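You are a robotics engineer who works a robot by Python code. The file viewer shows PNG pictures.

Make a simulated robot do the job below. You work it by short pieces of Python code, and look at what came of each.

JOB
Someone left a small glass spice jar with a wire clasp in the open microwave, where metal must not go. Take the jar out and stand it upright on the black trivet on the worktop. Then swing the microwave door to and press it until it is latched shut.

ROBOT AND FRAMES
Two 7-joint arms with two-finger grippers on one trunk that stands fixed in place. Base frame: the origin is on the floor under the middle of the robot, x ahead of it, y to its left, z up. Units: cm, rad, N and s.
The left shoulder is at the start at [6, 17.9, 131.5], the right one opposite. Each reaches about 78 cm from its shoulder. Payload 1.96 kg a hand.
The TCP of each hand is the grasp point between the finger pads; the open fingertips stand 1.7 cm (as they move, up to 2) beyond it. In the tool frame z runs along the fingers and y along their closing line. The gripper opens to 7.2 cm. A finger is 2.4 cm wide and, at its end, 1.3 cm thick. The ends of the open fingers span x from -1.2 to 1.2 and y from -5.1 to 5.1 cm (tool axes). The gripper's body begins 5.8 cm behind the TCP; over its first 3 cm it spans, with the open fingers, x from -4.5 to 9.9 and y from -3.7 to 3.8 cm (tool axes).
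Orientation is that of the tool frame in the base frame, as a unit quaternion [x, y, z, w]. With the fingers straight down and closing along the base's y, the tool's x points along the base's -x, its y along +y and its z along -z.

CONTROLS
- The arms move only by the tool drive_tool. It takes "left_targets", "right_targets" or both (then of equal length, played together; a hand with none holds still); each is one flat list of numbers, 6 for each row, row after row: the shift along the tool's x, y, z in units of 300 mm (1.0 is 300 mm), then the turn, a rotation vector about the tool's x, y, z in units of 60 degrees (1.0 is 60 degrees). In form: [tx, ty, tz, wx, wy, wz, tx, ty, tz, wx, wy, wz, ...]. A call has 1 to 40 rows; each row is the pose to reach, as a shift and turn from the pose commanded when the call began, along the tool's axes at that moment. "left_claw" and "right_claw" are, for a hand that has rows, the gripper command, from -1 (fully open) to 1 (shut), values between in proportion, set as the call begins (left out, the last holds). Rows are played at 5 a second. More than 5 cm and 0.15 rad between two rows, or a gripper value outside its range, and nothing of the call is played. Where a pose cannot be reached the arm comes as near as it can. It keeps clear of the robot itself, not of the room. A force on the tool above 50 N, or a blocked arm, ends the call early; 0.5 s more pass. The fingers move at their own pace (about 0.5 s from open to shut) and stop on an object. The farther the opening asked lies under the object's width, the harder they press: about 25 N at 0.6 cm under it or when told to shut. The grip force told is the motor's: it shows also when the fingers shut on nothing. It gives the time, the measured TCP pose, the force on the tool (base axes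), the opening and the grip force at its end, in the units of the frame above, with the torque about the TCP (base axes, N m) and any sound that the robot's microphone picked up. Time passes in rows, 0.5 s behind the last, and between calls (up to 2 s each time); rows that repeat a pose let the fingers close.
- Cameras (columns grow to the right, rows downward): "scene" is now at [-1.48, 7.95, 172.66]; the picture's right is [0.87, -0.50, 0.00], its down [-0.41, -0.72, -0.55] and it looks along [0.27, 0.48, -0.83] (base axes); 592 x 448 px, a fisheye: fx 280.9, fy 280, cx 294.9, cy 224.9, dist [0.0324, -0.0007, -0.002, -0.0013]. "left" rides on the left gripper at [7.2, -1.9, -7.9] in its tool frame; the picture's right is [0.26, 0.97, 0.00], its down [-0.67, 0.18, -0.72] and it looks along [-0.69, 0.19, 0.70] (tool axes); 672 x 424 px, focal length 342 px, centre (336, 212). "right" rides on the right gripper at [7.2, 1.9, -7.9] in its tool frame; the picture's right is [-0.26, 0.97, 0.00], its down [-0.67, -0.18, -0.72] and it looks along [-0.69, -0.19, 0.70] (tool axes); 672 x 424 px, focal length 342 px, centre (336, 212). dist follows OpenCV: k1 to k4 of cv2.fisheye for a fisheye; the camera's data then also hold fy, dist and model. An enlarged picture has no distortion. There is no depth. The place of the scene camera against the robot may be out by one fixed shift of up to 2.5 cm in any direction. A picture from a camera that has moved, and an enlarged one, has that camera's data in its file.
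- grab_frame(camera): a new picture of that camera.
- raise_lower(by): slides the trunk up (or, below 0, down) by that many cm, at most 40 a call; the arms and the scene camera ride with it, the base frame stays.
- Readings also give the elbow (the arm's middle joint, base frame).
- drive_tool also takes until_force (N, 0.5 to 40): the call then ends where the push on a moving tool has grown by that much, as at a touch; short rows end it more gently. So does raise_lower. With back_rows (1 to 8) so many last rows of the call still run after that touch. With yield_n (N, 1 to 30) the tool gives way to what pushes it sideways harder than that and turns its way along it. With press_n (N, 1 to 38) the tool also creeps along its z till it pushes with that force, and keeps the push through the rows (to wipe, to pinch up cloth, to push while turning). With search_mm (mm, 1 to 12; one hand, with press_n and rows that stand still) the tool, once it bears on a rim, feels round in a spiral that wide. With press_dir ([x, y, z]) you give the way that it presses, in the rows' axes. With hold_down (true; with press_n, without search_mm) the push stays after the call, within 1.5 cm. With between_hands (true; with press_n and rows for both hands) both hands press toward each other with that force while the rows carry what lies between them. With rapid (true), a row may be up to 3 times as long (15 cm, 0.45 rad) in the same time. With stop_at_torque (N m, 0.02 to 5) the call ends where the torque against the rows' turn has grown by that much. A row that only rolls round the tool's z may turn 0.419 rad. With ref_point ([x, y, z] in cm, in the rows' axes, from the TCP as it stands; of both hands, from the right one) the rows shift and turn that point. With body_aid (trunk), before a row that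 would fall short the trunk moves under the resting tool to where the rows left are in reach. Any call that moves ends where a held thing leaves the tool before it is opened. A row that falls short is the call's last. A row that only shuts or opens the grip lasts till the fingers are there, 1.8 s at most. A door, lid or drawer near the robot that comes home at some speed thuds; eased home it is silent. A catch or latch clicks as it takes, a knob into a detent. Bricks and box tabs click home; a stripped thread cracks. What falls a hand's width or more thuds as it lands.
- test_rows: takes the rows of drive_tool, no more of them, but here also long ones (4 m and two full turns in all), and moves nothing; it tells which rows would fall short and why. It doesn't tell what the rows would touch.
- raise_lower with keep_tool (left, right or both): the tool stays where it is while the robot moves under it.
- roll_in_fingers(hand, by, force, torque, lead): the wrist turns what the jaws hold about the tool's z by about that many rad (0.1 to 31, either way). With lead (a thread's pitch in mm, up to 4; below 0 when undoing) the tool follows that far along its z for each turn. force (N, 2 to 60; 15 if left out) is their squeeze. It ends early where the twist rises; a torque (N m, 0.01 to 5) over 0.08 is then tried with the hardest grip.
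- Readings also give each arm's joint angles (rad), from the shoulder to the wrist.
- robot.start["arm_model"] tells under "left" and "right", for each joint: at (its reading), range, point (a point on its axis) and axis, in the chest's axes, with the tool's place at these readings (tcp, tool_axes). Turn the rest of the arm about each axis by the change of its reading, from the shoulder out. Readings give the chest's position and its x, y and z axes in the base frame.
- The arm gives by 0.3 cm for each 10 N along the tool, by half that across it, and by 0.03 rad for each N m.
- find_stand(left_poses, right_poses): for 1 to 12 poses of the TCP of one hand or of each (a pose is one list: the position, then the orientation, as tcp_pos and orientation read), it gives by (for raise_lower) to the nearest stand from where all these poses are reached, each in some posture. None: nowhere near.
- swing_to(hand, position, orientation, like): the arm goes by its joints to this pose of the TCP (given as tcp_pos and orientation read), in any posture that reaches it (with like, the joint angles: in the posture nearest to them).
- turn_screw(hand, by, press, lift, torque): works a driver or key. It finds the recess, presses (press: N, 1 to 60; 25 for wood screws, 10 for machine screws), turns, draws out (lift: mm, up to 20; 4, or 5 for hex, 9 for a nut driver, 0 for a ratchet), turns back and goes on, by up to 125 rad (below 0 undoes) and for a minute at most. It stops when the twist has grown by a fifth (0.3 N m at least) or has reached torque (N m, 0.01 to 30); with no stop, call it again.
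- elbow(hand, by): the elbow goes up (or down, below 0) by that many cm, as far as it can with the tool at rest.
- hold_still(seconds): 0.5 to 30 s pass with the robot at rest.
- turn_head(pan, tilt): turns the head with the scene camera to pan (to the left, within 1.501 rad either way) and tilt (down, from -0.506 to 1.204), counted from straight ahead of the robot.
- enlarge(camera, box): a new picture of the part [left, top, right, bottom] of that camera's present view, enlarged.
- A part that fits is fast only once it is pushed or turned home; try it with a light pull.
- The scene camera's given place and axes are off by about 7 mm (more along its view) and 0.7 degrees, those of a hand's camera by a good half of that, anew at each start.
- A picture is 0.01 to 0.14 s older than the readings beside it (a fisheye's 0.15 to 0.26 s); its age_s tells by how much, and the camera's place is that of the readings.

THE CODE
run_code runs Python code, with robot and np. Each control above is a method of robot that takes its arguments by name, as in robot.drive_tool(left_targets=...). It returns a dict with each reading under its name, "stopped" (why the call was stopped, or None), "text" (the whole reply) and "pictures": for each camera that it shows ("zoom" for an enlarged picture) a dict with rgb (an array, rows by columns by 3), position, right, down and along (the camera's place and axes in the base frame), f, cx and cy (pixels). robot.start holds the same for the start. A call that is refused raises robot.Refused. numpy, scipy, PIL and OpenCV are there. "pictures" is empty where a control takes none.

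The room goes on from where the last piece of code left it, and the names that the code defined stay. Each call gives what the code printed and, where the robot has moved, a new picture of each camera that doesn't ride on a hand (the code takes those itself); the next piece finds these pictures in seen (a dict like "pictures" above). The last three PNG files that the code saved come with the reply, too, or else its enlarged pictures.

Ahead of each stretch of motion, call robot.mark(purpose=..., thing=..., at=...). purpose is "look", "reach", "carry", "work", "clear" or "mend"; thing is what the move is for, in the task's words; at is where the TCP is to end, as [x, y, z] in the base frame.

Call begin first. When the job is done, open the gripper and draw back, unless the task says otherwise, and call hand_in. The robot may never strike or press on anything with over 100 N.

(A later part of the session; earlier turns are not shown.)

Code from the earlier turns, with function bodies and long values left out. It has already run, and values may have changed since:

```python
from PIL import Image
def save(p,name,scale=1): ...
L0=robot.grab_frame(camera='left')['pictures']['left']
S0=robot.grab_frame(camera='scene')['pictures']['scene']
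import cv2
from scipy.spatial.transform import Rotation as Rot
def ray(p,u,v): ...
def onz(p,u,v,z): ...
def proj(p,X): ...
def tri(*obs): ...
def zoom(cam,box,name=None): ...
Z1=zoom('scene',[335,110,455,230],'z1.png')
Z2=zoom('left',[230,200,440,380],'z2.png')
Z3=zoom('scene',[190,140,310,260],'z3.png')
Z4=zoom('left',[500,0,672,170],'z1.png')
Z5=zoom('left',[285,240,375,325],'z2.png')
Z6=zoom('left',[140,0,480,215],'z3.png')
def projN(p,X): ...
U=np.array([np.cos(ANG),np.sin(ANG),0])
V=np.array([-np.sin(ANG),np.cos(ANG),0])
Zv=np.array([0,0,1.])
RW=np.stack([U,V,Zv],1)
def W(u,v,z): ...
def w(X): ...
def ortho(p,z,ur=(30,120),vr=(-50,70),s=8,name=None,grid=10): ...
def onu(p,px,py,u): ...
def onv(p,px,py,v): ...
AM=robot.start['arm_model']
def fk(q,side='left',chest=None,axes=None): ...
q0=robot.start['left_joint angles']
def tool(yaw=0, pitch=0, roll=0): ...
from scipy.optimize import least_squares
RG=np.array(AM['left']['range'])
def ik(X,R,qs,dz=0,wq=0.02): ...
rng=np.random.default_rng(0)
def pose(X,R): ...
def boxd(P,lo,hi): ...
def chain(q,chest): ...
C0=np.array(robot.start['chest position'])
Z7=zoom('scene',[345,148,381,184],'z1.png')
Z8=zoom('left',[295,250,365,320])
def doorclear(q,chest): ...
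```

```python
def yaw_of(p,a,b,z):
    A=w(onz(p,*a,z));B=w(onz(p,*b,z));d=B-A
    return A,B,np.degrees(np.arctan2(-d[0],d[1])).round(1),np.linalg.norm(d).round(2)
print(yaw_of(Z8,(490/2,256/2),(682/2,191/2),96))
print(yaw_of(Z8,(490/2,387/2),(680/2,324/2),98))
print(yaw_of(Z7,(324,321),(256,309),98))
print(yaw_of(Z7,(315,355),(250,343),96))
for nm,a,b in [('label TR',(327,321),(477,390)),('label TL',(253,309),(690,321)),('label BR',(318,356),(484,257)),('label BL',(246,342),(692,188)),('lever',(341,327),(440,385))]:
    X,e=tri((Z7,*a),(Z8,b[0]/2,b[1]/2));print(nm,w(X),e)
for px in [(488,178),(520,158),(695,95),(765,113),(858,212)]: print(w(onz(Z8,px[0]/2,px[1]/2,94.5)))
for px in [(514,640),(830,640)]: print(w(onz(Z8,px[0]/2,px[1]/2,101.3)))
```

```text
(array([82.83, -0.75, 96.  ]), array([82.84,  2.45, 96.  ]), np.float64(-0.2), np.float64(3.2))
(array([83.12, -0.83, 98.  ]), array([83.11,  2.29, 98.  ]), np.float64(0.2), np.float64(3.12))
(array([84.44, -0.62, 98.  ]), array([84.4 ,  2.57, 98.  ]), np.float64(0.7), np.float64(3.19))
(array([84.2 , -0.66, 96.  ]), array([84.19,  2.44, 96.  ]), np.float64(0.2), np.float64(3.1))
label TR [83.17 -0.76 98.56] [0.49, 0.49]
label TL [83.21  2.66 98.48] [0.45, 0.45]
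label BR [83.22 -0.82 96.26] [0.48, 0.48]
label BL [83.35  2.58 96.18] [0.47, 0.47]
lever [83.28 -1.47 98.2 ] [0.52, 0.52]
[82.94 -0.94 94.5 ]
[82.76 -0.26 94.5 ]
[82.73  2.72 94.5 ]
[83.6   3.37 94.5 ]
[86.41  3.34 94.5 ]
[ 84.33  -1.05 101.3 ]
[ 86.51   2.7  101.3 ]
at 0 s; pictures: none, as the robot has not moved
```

```python
from scipy.interpolate import PchipInterpolator
from scipy.spatial.transform import Slerp
ST=robot.start
def cur(st=None):
    st=st or ST
    return np.array(st['left_tcp_pos'],float),Rot.from_quat(st['left_orientation']).as_matrix()
def rows_of(poses):
    x0,R0_=cur();out=[]
    for X,R in poses:
        out+=list(R0_.T@(X-x0)/30)+list(Rot.from_matrix(R0_.T@R).as_rotvec()/np.radians(60))
    return [float(a) for a in out]
def path(wps,n,ease=True):
    # wps: rows of (u,v,z,yaw,pitch), first is the start
    wps=np.array(wps,float)
    d=np.linalg.norm(np.diff(wps,axis=0)*[1,1,1,.3,.3],axis=1);s=np.r_[0,np.cumsum(d)]/d.sum()
    f=PchipInterpolator(s,wps);t=np.arange(1,n+1)/n
    if ease: t=0.4*t+0.6*(3*t**2-2*t**3)
    return [(W(*p[:3]),tool(p[3],p[4],180)) for p in f(t)]
def steps(poses):
    P=[cur()]+poses
    return max(np.linalg.norm(a[0]-b[0]) for a,b in zip(P,P[1:])).round(2),max(Rot.from_matrix(a[1].T@b[1]).magnitude() for a,b in zip(P,P[1:]))
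def show(r):
    global ST
    ST=r;x,R=cur()
    z=R[:,2]@RW
    print('stopped',r['stopped'],'t',r['time_s'],'tcp',w(x),'yaw %.1f pitch %.1f ytilt %.1f'%(np.degrees(np.arctan2(z[1],z[0])),np.degrees(-np.arcsin(z[2])),np.degrees(np.arcsin(R[2,1]))))
    print(' F',w(r['left_wrist_force']),'M',r['left_moment'],'grip',r['left_gripper_width'],r['left_finger_force'],'q',r['left_joint angles'],'elbow',w(r['left_elbow']),'chest',r['chest position'],'door clear',doorclear(r['left_joint angles'],r['chest position']).round(1))
    for k in r:
        if k not in robot.start and k!='pictures': print(' ',k,r[k])
x,R=cur();p0=w(x)
ps=path([[*p0,-45.4,90],[57,9,122,-22,68],[71,1,114,0,40]],14)
print(steps(ps))
t=robot.test_rows(left_targets=rows_of(ps));print(t['text'])
```

```text
(np.float64(3.0), 0.10895202651235357)
every row is in reach
at 0 s; pictures: scene
```

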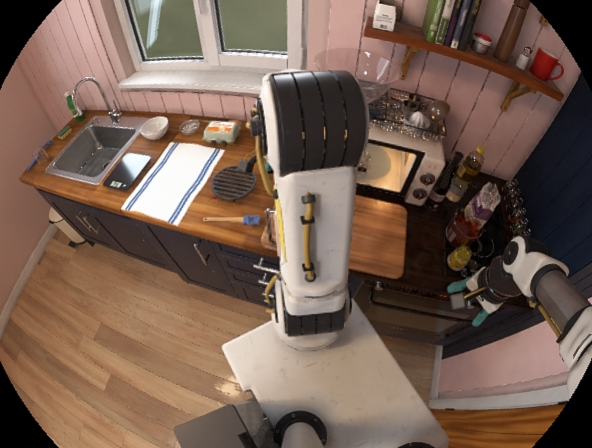

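```python
robot.mark(purpose='reach',thing='glass spice jar',at=list(map(float,W(85.3,1,98))))
show(robot.drive_tool(left_targets=rows_of(ps),left_claw=-1))
L1=robot.grab_frame(camera='left')['pictures']['left']
S1=robot.grab_frame(camera='scene')['pictures']['scene']
T1=zoom('scene',[200,150,270,220])
D1=zoom('scene',[240,110,380,260])
show(robot.raise_lower(by=-11))
L2=robot.grab_frame(camera='left')['pictures']['left']
S2=robot.grab_frame(camera='scene')['pictures']['scene']
save(L2,'z1.png',1.5);save(D1,'z2.png',1.5);save(S2,'z3.png',2)
```

```text
stopped None t 3.4 tcp [ 71.05   1.13 113.83] yaw 0.2 pitch 40.1 ytilt 0.1
 F [ 0.21  0.35 -0.1 ] M [0.0, 0.03, -0.01] grip 7.22 0.0 q [0.672, 0.691, 0.072, 1.861, 0.55, -0.323, -0.447] elbow [ 36.5    5.56 150.07] chest [0.08, 0.16, 131.44] door clear 18.6
  left joints allow a turn about the tool's z of [4.887, -5.411]
stopped None t 5.3 tcp [ 71.1    1.14 102.91] yaw 0.3 pitch 39.9 ytilt 0.1
 F [-0.08 -0.92  0.9 ] M [0.04, 0.04, -0.01] grip 7.22 0.0 q [0.661, 0.691, 0.059, 1.859, 0.531, -0.323, -0.422] elbow [ 36.6    5.33 138.88] chest [0.12, 0.22, 120.54] door clear 18.1
at 5 s; pictures: scene, z1.png, z2.png, z3.png
```

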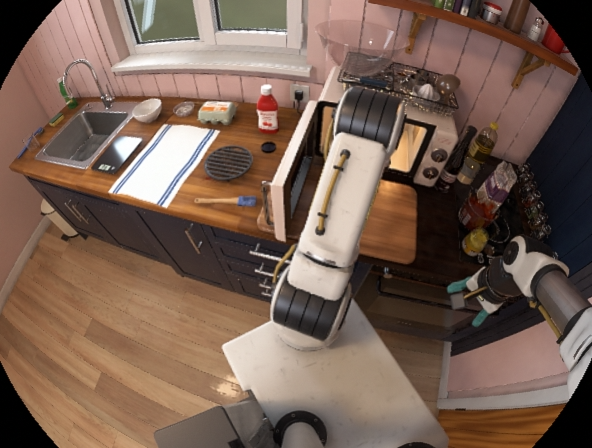

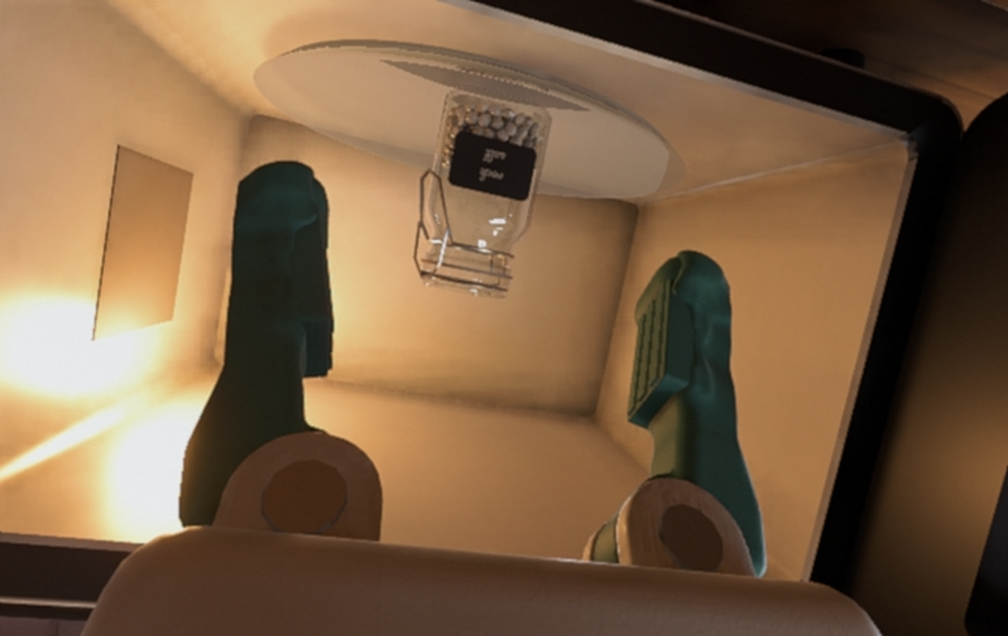

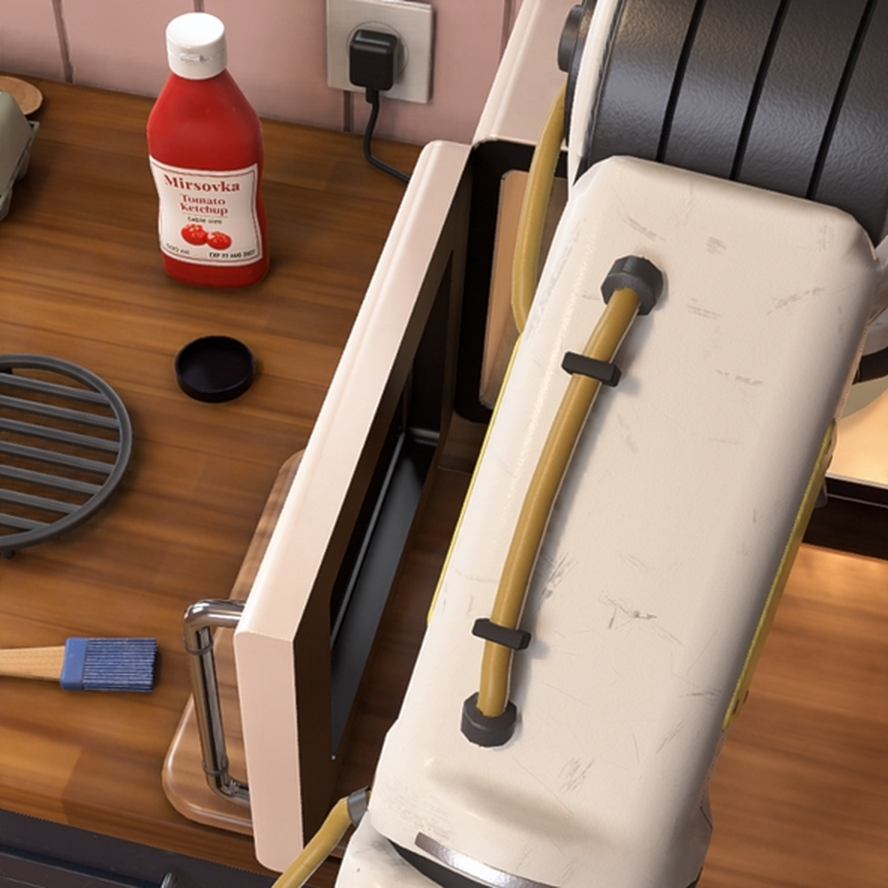

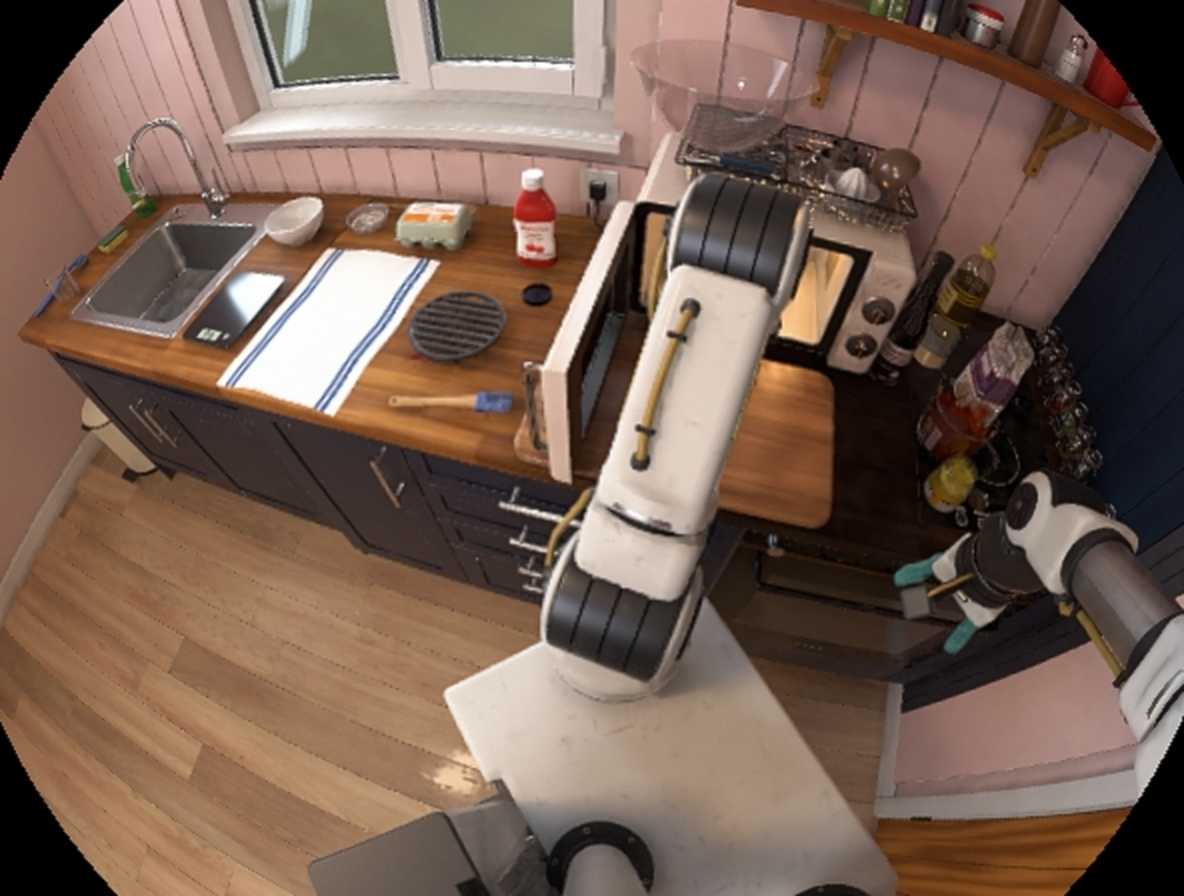

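```python
J2=zoom('left',[255,45,395,210])
save(J2,'z1.png',2);save(L1,'z2.png',1.5)
G=zoom('scene',[435,220,565,340],'z3.png')
T2=zoom('scene',[195,130,262,197])
D2=zoom('scene',[225,95,375,250])
```

```text
at 5 s; pictures: z1.png, z2.png, z3.png
```

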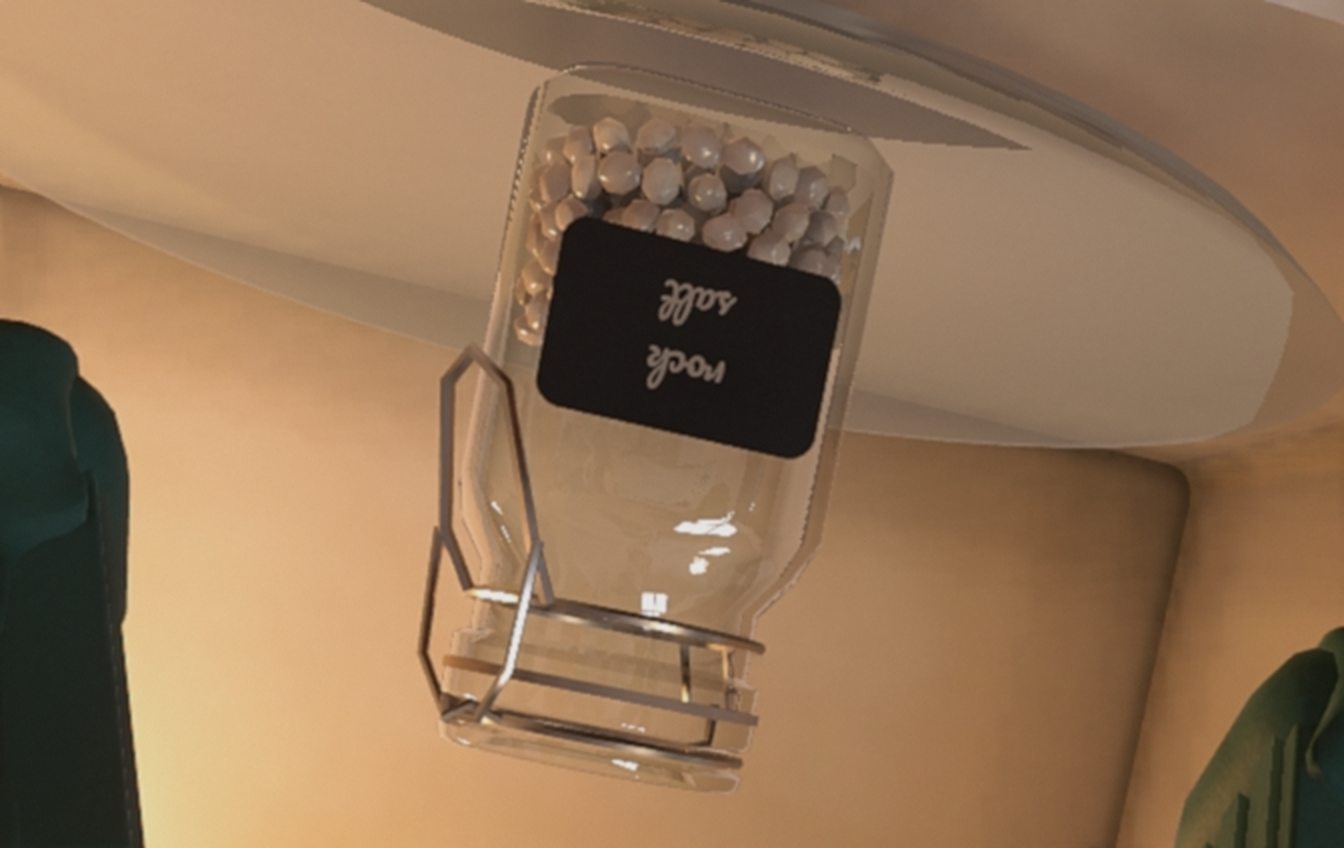

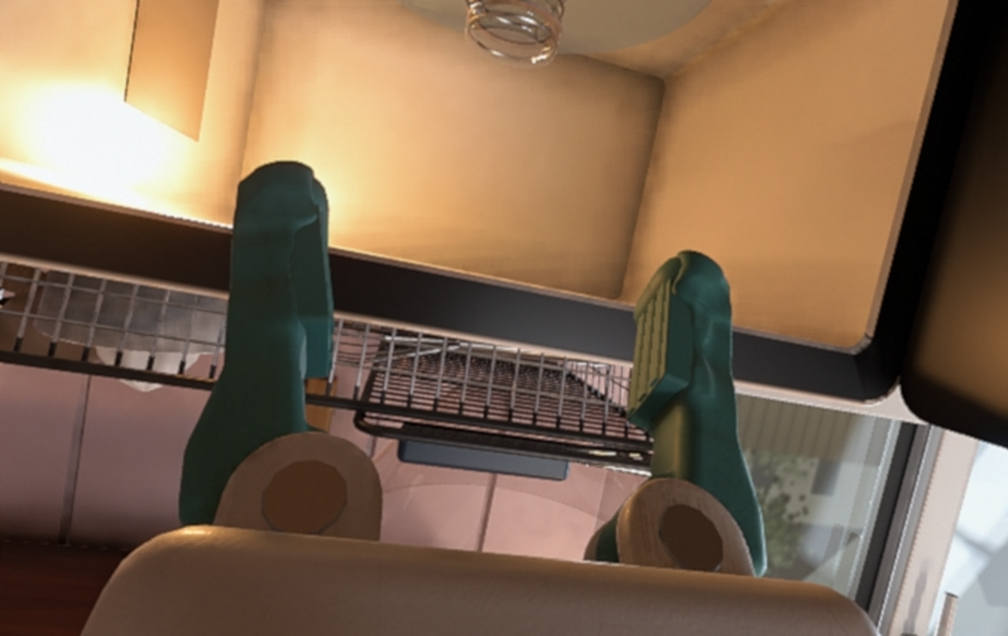

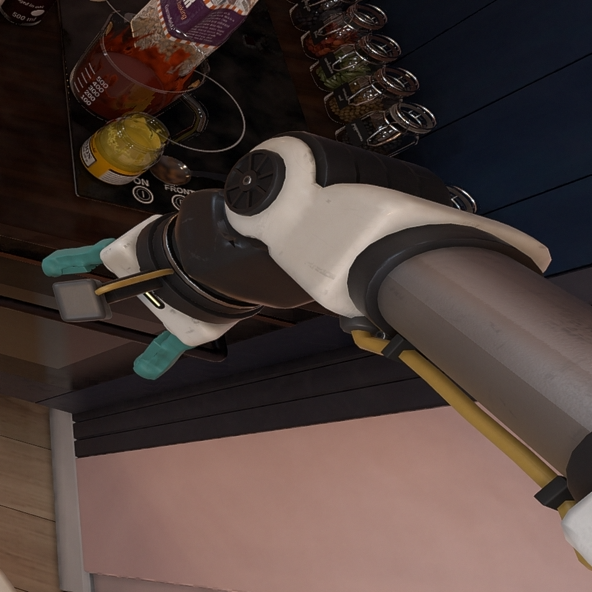

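```python
for nm,a,b in [('label TR',(534,399),(477,390)),('label TL',(812,463),(690,321)),('label BR',(566,211),(484,257)),('label BL',(846,281),(692,188)),('lever',(474,347),(440,385))]:
    X,e=tri((J2,a[0]/2,a[1]/2),(Z8,b[0]/2,b[1]/2));print(nm,w(X),e)
print(w(L2['position']),w(L1['position']))
for px in [(620,66),(845,127)]: print('bottom front',onu(J2,px[0]/2,px[1]/2,83.2))
for px in [(530,95),(465,470),(893,172),(822,540)]: print('side',onu(J2,px[0]/2,px[1]/2,84),onu(J2,px[0]/2,px[1]/2,86.8))
print('top',onu(J2,585/2,772/2,85.3), 'ring',onu(J2,444/2,660/2,85.3),onu(J2,758/2,720/2,85.3))
X,e=tri((L1,665/1.5,79/1.5),(L2,638/1.5,204/1.5));print('back corner',w(X),e)
for uu in (79,79.5,80):
    print(uu,'top edge',onu(L1,480/1.5,274/1.5,uu),onu(L1,100/1.5,205/1.5,uu),onu(L2,100/1.5,541/1.5,uu),'TL',onu(L1,868/1.5,354/1.5,uu),'BL',onu(L2,918/1.5,136/1.5,uu),'mw top',onu(L1,800/1.5,404/1.5,uu),'foot',onu(L2,845/1.5,50/1.5,uu+2))
save(T2,'z1.png',1.5);save(D2,'z2.png',1.5);save(T1,'z3.png',1.5)
```

```text
label TR [ 8.167e+01 -8.000e-02  9.917e+01] [0.06, 0.06]
label TL [81.65  3.32 99.18] [0.03, 0.03]
label BR [81.72 -0.13 96.96] [0.07, 0.07]
label BL [81.72  3.28 96.97] [0.03, 0.03]
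lever [81.91 -0.87 98.7 ] [0.06, 0.06]
[ 60.44  -0.86 102.34] [ 60.43  -0.98 113.31]
bottom front [83.2   0.2  94.77]
bottom front [83.2   3.14 94.77]
side [84.   -0.81 95.15] [86.8 -0.8 94.3]
side [84.   -0.74 99.96] [86.8  -0.73 99.68]
side [84.    4.04 94.9 ] [86.8   4.62 94.01]
side [84.    4.1  99.83] [86.8   4.69 99.53]
top [ 85.3    1.69 103.6 ] ring [ 85.3   -0.53 102.44] [ 85.3    3.99 102.39]
back corner [103.38  17.08  93.96] [0.06, 0.06]
79 top edge [ 79.     1.45 113.38] [ 79.   -10.91 113.64] [ 79.    -9.45 113.95] TL [ 79.    18.49 113.42] BL [79.   18.2  93.37] mw top [ 79.    15.85 116.05] foot [81.   15.52 89.87]
79.5 top edge [ 79.5    1.52 113.38] [ 79.5  -11.18 113.65] [ 79.5   -9.68 114.26] TL [ 79.5   19.02 113.42] BL [79.5  18.71 93.13] mw top [ 79.5   16.3  116.12] foot [81.5  15.92 89.57]
80 top edge [ 80.     1.58 113.38] [ 80.   -11.44 113.66] [ 80.    -9.91 114.58] TL [ 80.    19.54 113.42] BL [80.   19.22 92.89] mw top [ 80.    16.75 116.2 ] foot [82.   16.31 89.26]
at 5 s; pictures: z1.png, z2.png, z3.png
```

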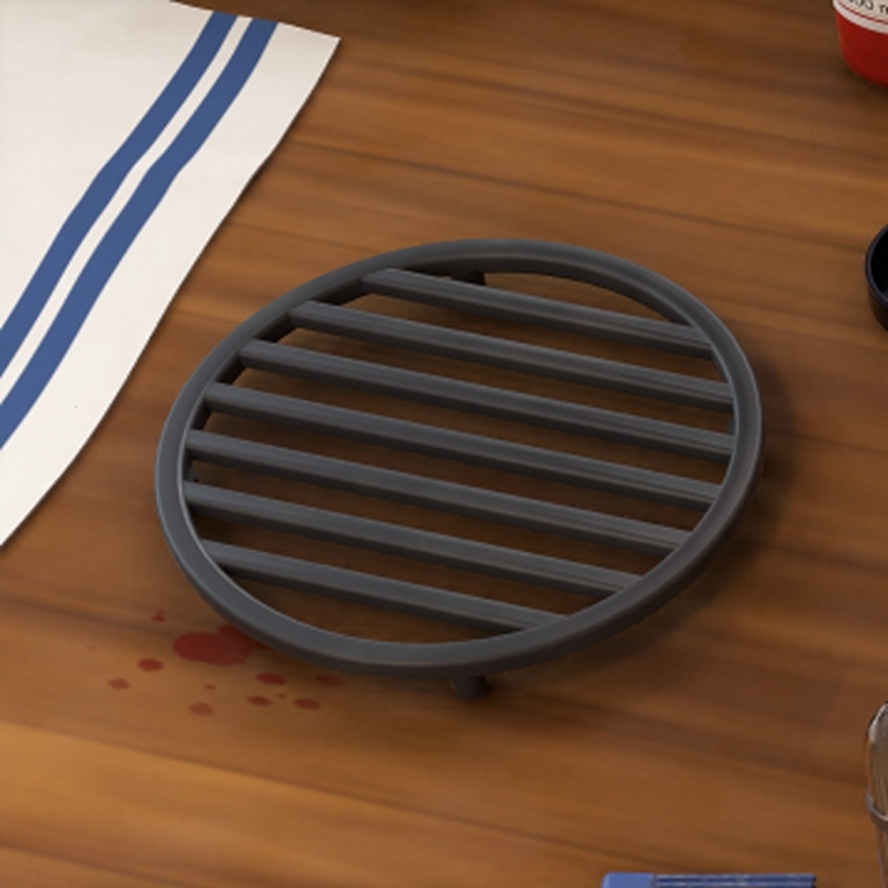

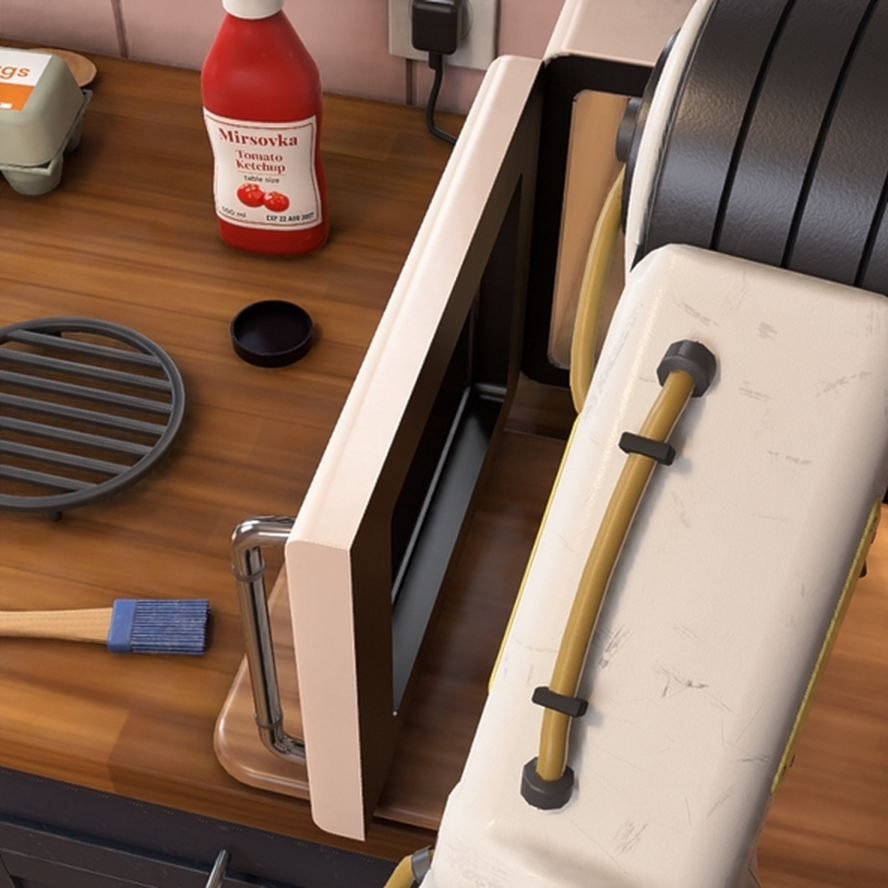

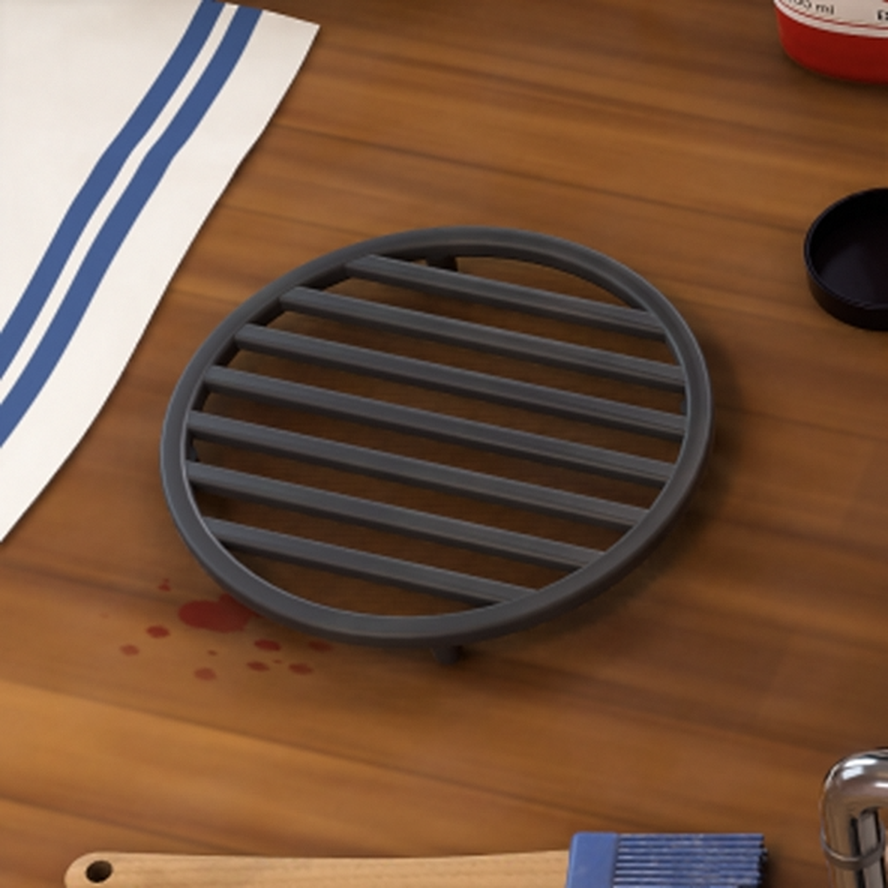

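```python
def sc(p,x,y,s=1): return (p,x/s,y/s)
H={id(p) for p in (L0,L1,L2,Z2,Z4,Z5,Z6,Z8,J2)}
OBS={
'lTR':[sc(J2,534,399,2),sc(Z8,477,390,2),sc(Z7,327,321)],
'lTL':[sc(J2,812,463,2),sc(Z8,690,321,2),sc(Z7,253,309)],
'lBR':[sc(J2,566,211,2),sc(Z8,484,257,2),sc(Z7,318,356)],
'lBL':[sc(J2,846,281,2),sc(Z8,692,188,2),sc(Z7,246,342)],
'cavBR':[sc(Z1,281,420),sc(Z2,111,165)],
'cavTL':[sc(L1,868,354,1.5),sc(D2,574,88,1.5),sc(D1,503,169,1.5)],
'cavBL':[sc(L2,918,136,1.5),sc(D2,546,362,1.5),sc(D1,477,405,1.5)],
'backL':[sc(L1,665,79,1.5),sc(L2,638,204,1.5)],
'backR':[sc(L2,250,113,1.5),sc(Z2,282,297)],
'wg1':[sc(L2,119,145,1.5),sc(Z2,169,285),sc(Z1,304,307)],
'wg2':[sc(L2,193,172,1.5),sc(Z2,229,322)],
'wg3':[sc(L2,93,339,1.5),sc(L1,124,101,1.5)],
'wg4':[sc(L2,175,320,1.5),sc(L1,198,140,1.5)],
'lid':[sc(Z4,347,371),sc(D2,273,327,1.5),sc(D1,214,364,1.5)],
'bar6':[sc(Z4,429,216),sc(T2,729,390,1.5),sc(T1,682,372,1.5)],
'bar5':[sc(Z4,408,190),sc(T2,735,441,1.5),sc(T1,687,421,1.5)],
'bar4':[sc(Z4,398,154),sc(T2,719,491,1.5),sc(T1,674,469,1.5)],
'bar3':[sc(Z4,400,111),sc(T2,685,539,1.5),sc(T1,645,514,1.5)],
'doorTopIn':[sc(D2,350,549,1.5),sc(D1,292,641,1.5)],
'doorTopOut':[sc(D2,285,541,1.5),sc(D1,233,631,1.5)],
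'doorBotIn':[sc(D2,364,839,1.5),sc(D1,303,877,1.5)],
'hingeTop':[sc(D2,542,60,1.5),sc(D1,471,146,1.5)],
}
def corr(p,par):
    a=par[:6] if id(p) in H else par[6:12]
    B=np.stack([p['right'],p['down'],p['along']],1)
    B2=B@Rot.from_rotvec(a[3:]).as_matrix()
    q=dict(p);q['position']=p['position']+B@a[:3];q['right'],q['down'],q['along']=B2.T
    return q
def BA():
    names=list(OBS);X0=np.array([tri(*OBS[n])[0] for n in names])
    def f(x):
        par=x[:12];X=x[12:].reshape(-1,3);r=list(par/np.r_[[.3]*3,[.005]*3,[1.2]*3,[.009]*3])
        for n,P in zip(names,X):
            for p,a,b in OBS[n]:
                r+=list((proj(corr(p,par),P)-[a,b])/p['f']/0.0025)
        return np.array(r)
    s=least_squares(f,np.r_[np.zeros(12),X0.ravel()],loss='soft_l1')
    print('par',s.x[:12].round(3),'rms',np.sqrt(np.mean(s.fun**2)).round(2))
    return s.x[:12],{n:w(P) for n,P in zip(names,s.x[12:].reshape(-1,3))}
PAR,PT=BA()
np.set_printoptions(suppress=True)
for n in PT: print(n,PT[n])
```

```text
par [ 0.013  0.15   0.151 -0.001 -0.     0.006 -0.736  0.95  -0.322 -0.001
 -0.    -0.005] rms 0.35
lTR [81.55 -0.02 99.41]
lTL [81.52  3.35 99.43]
lBR [81.57 -0.05 97.25]
lBL [81.58  3.33 97.25]
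cavBR [ 78.54 -14.78  93.64]
cavTL [ 78.51  17.94 113.69]
cavBL [78.84 18.05 93.78]
backL [103.57  17.29  94.22]
backR [102.67 -14.41  94.49]
wg1 [ 86.71 -14.35 100.2 ]
wg2 [ 94.79 -14.47 100.12]
wg3 [ 86.91 -14.53 109.11]
wg4 [ 94.43 -14.28 109.09]
lid [80.32 37.92 91.06]
bar6 [70.54 41.5  93.76]
bar5 [69.56 41.18 92.67]
bar4 [67.78 41.06 92.36]
bar3 [66.08 41.46 91.96]
doorTopIn [ 40.9   19.63 116.52]
doorTopOut [ 41.19  22.51 115.83]
doorBotIn [40.62 19.6  93.78]
hingeTop [ 76.61  19.55 116.29]
at 5 s; pictures: none, as the robot has not moved
```

```python
x,R=cur();p0=w(x)
ps=path([[*p0,0.3,39.9],[78,1.6,99.8,0,40],[83.9,1.6,98.8,0,40]],9)
print(steps(ps),robot.test_rows(left_targets=rows_of(ps))['text'])
robot.mark(purpose='reach',thing='glass spice jar',at=list(map(float,ps[-1][0])))
show(robot.drive_tool(left_targets=rows_of(ps)))
L3=robot.grab_frame(camera='left')['pictures']['left'];H.add(id(L3))
im=L3['rgb'].copy()
im=np.ascontiguousarray(cv2.resize(im,None,fx=2,fy=2,interpolation=cv2.INTER_CUBIC))
x,R=cur()
c=corr(L3,PAR)
for P in [W(*PT[n]) for n in ('lTR','lTL','lBR','lBL')]+[x,x+3.6*R[:,1],x-3.6*R[:,1]]:
    cv2.circle(im,tuple((proj(c,P)*2).astype(int).tolist()),4,(255,0,0),-1)
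Image.fromarray(im).save('z1.png')
```

```text
(np.float64(1.92), 0.0018562115725674028) every row is in reach
stopped None t 8.2 tcp [83.73  1.45 98.64] yaw -0.2 pitch 40.1 ytilt 0.2
 F [0.29 0.71 0.  ] M [0.02, 0.0, 0.03] grip 7.22 0.0 q [0.527, 1.178, -0.248, 1.091, 0.691, 0.035, -0.414] elbow [ 42.59   2.26 127.79] chest [0.21, 0.13, 120.47] door clear 17.8
  left joints allow a turn about the tool's z of [4.363, -4.014]
at 8 s; pictures: scene, z1.png
```

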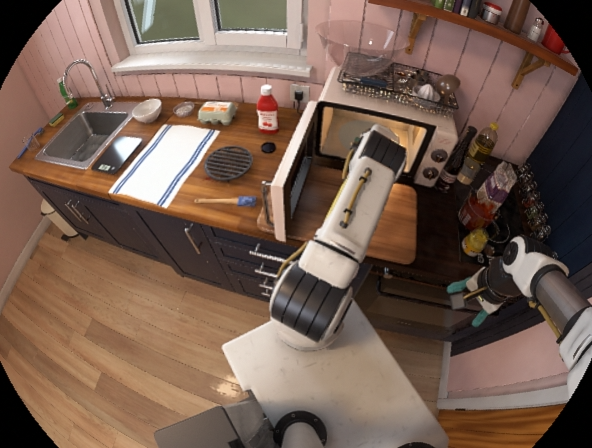

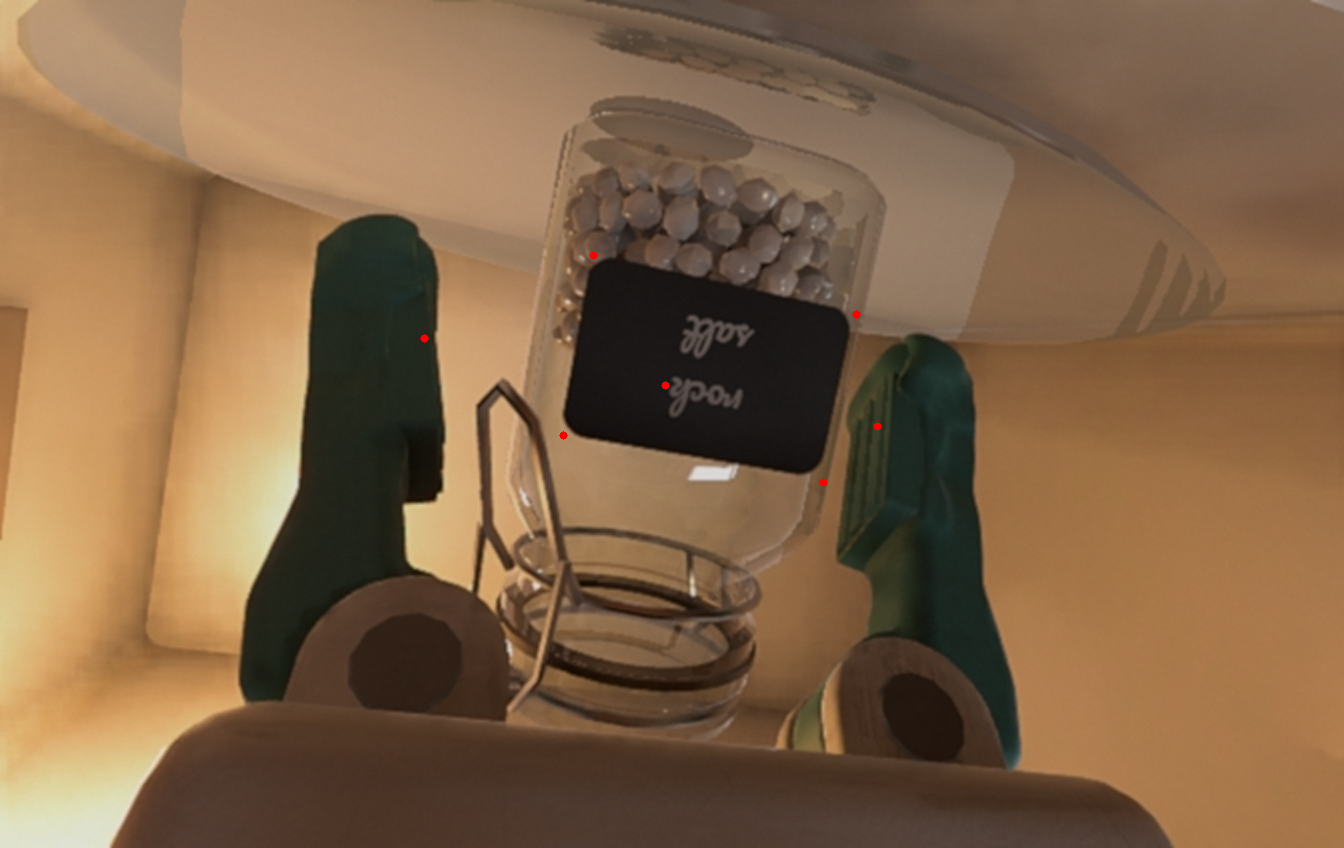

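```python
robot.mark(purpose='reach',thing='glass spice jar',at=list(map(float,cur()[0])))
show(robot.drive_tool(left_targets=[0.]*6,left_claw=1))
GR=cur()
L4=robot.grab_frame(camera='left')['pictures']['left'];H.add(id(L4));save(L4,'z1.png',2)
```

```text
stopped None t 9.4 tcp [83.88  1.64 98.83] yaw -0.3 pitch 40.1 ytilt -0.2
 F [-0.91  1.07  1.6 ] M [0.12, 0.04, -0.04] grip 4.35 25.0 q [0.536, 1.176, -0.237, 1.089, 0.688, 0.035, -0.417] elbow [ 42.69   2.35 127.67] chest [0.21, 0.11, 120.47] door clear 17.7
  left_mean force [0.11, -0.12, 1.5]
  right_mean force [-0.1, -0.24, 0.23]
  left joints allow a turn about the tool's z of [4.363, -4.014]
at 9 s; pictures: scene, z1.png
```

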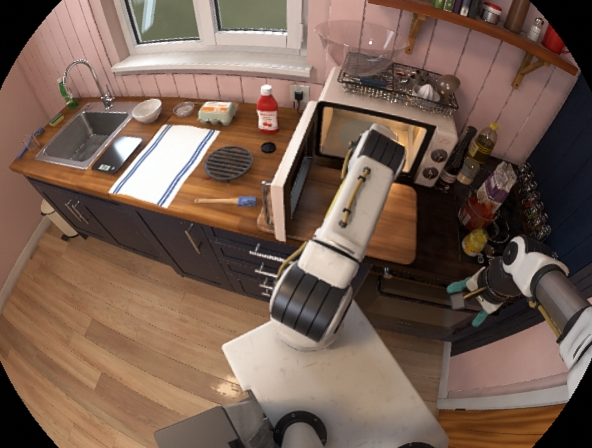

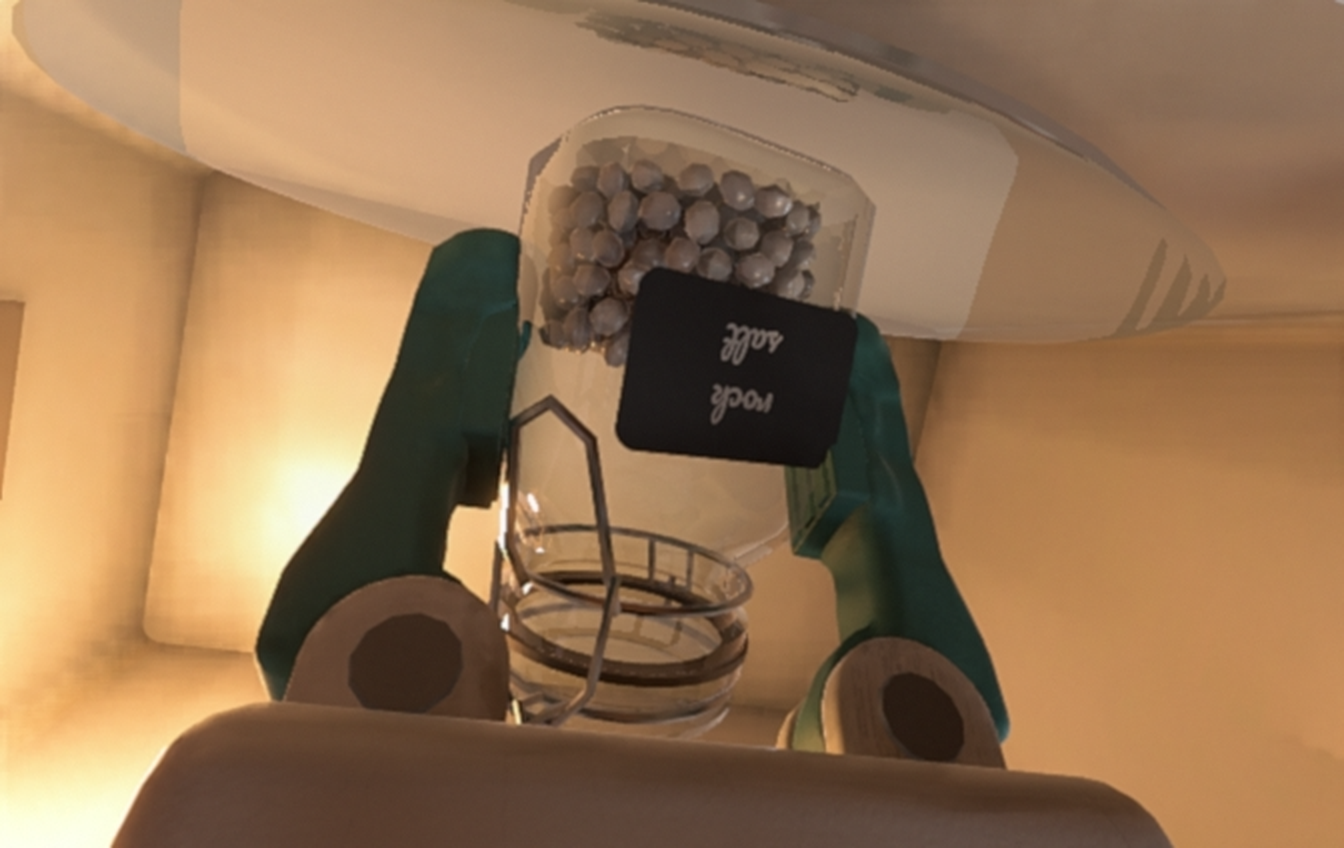

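```python
a=ortho(corr(T2,PAR),92.2,ur=(56,80),vr=(37,61),s=25,grid=5);b=ortho(corr(Z4,PAR),92.2,ur=(56,80),vr=(37,61),s=25,grid=5)
Image.fromarray(np.hstack([a,b])).save('z1.png')
def doorclear(q,chest):
    P=chain(q,chest)
    return min(boxd(P,[40.8,19.5,91],[77,22.8,116.4]).min(),boxd(P,[43,23,94],[46,27,113]).min())
x,R=cur();p0=w(x)
wps=[[*p0,-.3,40.1],[83.2,1.6,100.3,0,40],[74,1.6,102.5,0,40],[66,3,113,1,40],[63,10,123.5,5,40],[63,22,126,10,40],[65,36,123.5,13,40],[66.8,46,114,13,40],[67,48,106,13,40]]
ps=path(wps,36)
print(steps(ps),robot.test_rows(left_targets=rows_of(ps))['text'])
print(robot.test_rows(left_targets=rows_of(ps+[(W(67,48,z),tool(13,40,180)) for z in (102,98,95)]))['text'])
q=np.array(ST['left_joint angles'])
for X,Rr in ps[::2]+[(W(67,48,z),tool(13,40,180)) for z in (102,98,95)]:
    qs=q.copy();qs[2]=0
    q,e,pts=ik(X,Rr,qs,-11,wq=np.array([.01,.01,.3,.01,.05,.01,.05]))
    print(w(X),q.round(2),round(e,2),w(pts[3]),doorclear(q,C0+[0,0,-11]).round(1))
```

```text
(np.float64(3.36), 0.024191032881852176) every row is in reach
every row is in reach
[83.47  1.61 99.93] [ 0.54  1.15 -0.22  1.11  0.33  0.04 -0.07] 0.0 [ 42.28   2.45 128.56] 17.6
[ 81.47   1.6  101.04] [ 0.54  1.04 -0.19  1.27  0.49 -0.02 -0.27] 0.0 [ 41.31   2.57 131.22] 17.7
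[ 77.54   1.6  101.67] [ 0.63  0.9  -0.02  1.52  0.63 -0.17 -0.52] 0.0 [ 39.84   4.57 134.75] 17.4
[ 73.44   1.61 102.79] [ 0.65  0.76  0.01  1.74  0.51 -0.25 -0.4 ] 0.0 [ 37.72   5.06 137.8 ] 17.5
[ 69.95   1.9  106.12] [ 0.63  0.58 -0.    1.92  0.52 -0.26 -0.4 ] 0.0 [ 34.35   5.31 141.24] 17.6
[ 66.9    2.62 111.05] [ 0.62  0.37 -0.01  2.06  0.72 -0.2  -0.59] 0.0 [ 29.64   6.02 144.5 ] 16.9
[ 64.85   4.09 116.12] [ 0.65  0.18 -0.01  2.12  1.37 -0.13 -1.27] 0.0 [ 25.04   7.04 146.49] 15.9
[ 63.31   7.56 121.56] [ 0.75  0.01  0.    2.12  2.57 -0.16 -2.51] 0.0 [ 20.69   7.98 147.5 ] 15.1
[ 63.    12.11 124.32] [ 0.01 -0.06 -0.84  2.09  2.84 -0.23 -2.85] 0.06 [ 19.24   9.44 147.63] 14.1
[ 63.    18.42 125.74] [-0.44 -0.15 -1.4   2.02  2.84 -0.29 -2.98] 0.03 [ 18.93  12.57 147.33] 13.2
[ 63.13  24.68 125.88] [-0.63 -0.29 -1.67  1.93  2.69 -0.33 -2.98] 0.09 [ 19.04  16.73 146.29] 13.2
[ 64.03  30.78 124.94] [-0.87 -0.29 -2.    1.87  2.68 -0.28 -2.98] 2.45 [ 20.85  17.05 145.97] 13.2
[ 65.01  36.05 123.48] [-1.08 -0.29 -2.3   1.84  2.68 -0.21 -2.98] 5.14 [ 22.35  16.95 145.73] 13.8
[ 65.83  40.61 120.77] [ 1.44  0.49 -0.06  1.52  0.91  0.49 -1.14] 0.0 [ 29.2   17.83 142.83] 18.7
[ 66.52  44.24 116.97] [ 1.54  0.64  0.    1.4   0.94  0.49 -1.24] 0.0 [ 30.79  21.02 140.11] 19.9
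[ 66.83  46.25 113.39] [ 1.56  0.76  0.    1.33  1.02  0.48 -1.34] 0.0 [ 31.97  22.86 137.81] 18.3
[ 66.95  47.35 110.04] [ 1.58  0.85  0.    1.28  1.11  0.47 -1.45] 0.0 [ 32.8   24.11 135.84] 16.8
[ 67.    47.9  107.15] [ 1.59  0.92  0.    1.26  1.19  0.45 -1.54] 0.0 [ 33.43  24.97 134.17] 15.5
[ 67.  48. 102.] [ 1.59  1.04  0.01  1.22  1.36  0.43 -1.73] 0.0 [ 34.4   26.03 131.3 ] 12.8
[67. 48. 98.] [ 1.59  1.14  0.    1.17  1.48  0.42 -1.86] 0.0 [ 35.09  26.7  128.7 ] 10.7
[67. 48. 95.] [ 1.59  1.22  0.    1.12  1.55  0.42 -1.94] 0.0 [ 35.53  27.11 126.49] 9.2
at 9 s; pictures: scene, z1.png
```

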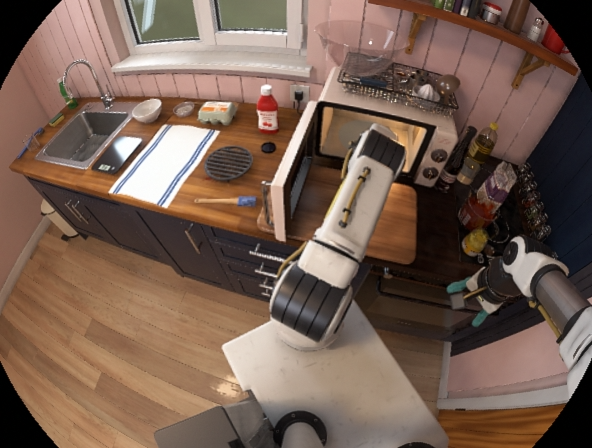

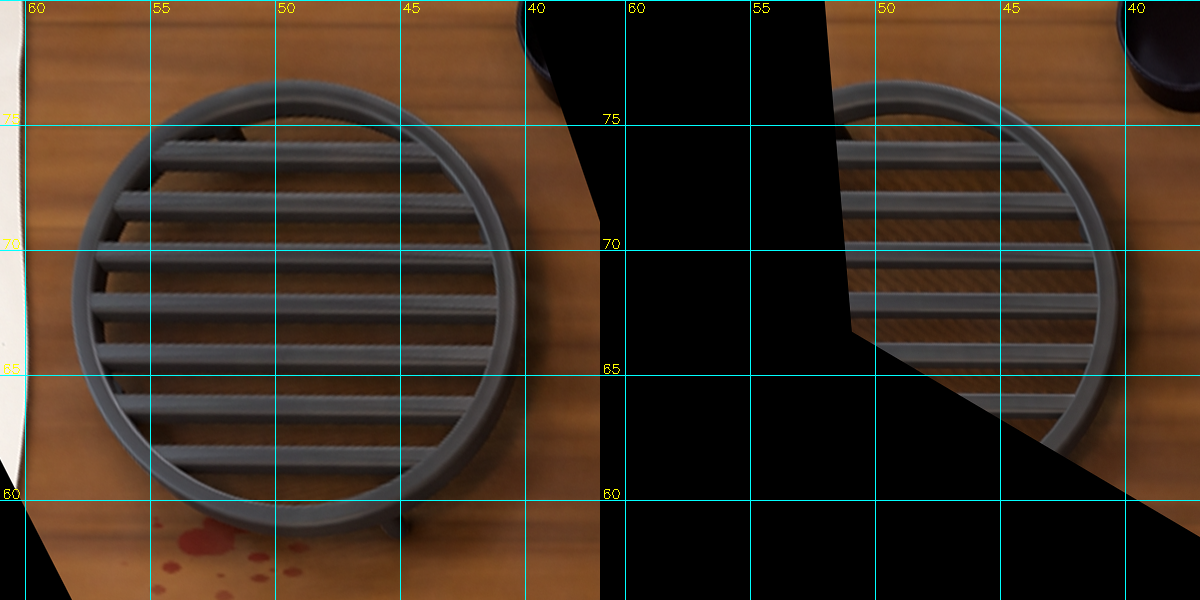

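```python
wps=[[*p0,-.3,40.1],[83.4,1.6,100.3,0,40],[74,1.6,102.5,0,40],[68,3.5,112,0,40],[66,10,122.5,2,40],[66,22,125,7,40],[66.3,36,123,11,40],[66.8,46.5,114,13,40],[67,49,105,13,40]]
ps=path(wps,34)
print(steps(ps));t=robot.test_rows(left_targets=rows_of(ps))['text'];print(t)
assert t.startswith('every row')
robot.mark(purpose='carry',thing='glass spice jar',at=list(map(float,W(67,49,95.6))))
show(robot.drive_tool(left_targets=rows_of(ps)))
L5=robot.grab_frame(camera='left')['pictures']['left'];H.add(id(L5));save(L5,'z1.png',2)
A1=zoom('scene',[180,90,360,270],'z2.png')
```

```text
(np.float64(3.48), 0.025863610154507884)
every row is in reach
stopped None t 17.3 tcp [ 66.82  48.77 105.18] yaw 13.1 pitch 40.1 ytilt 0.2
 F [-0.63  0.36 -1.9 ] M [-0.01, -0.04, 0.0] grip 4.33 24.3 q [1.258, 1.045, -0.565, 1.239, 1.695, 0.714, -1.66] elbow [ 37.89  21.3  131.44] chest [0.17, 0.18, 120.5] door clear 12.3
  left joints allow a turn about the tool's z of [1.396, -4.538]
at 17 s; pictures: scene, z1.png, z2.png
```

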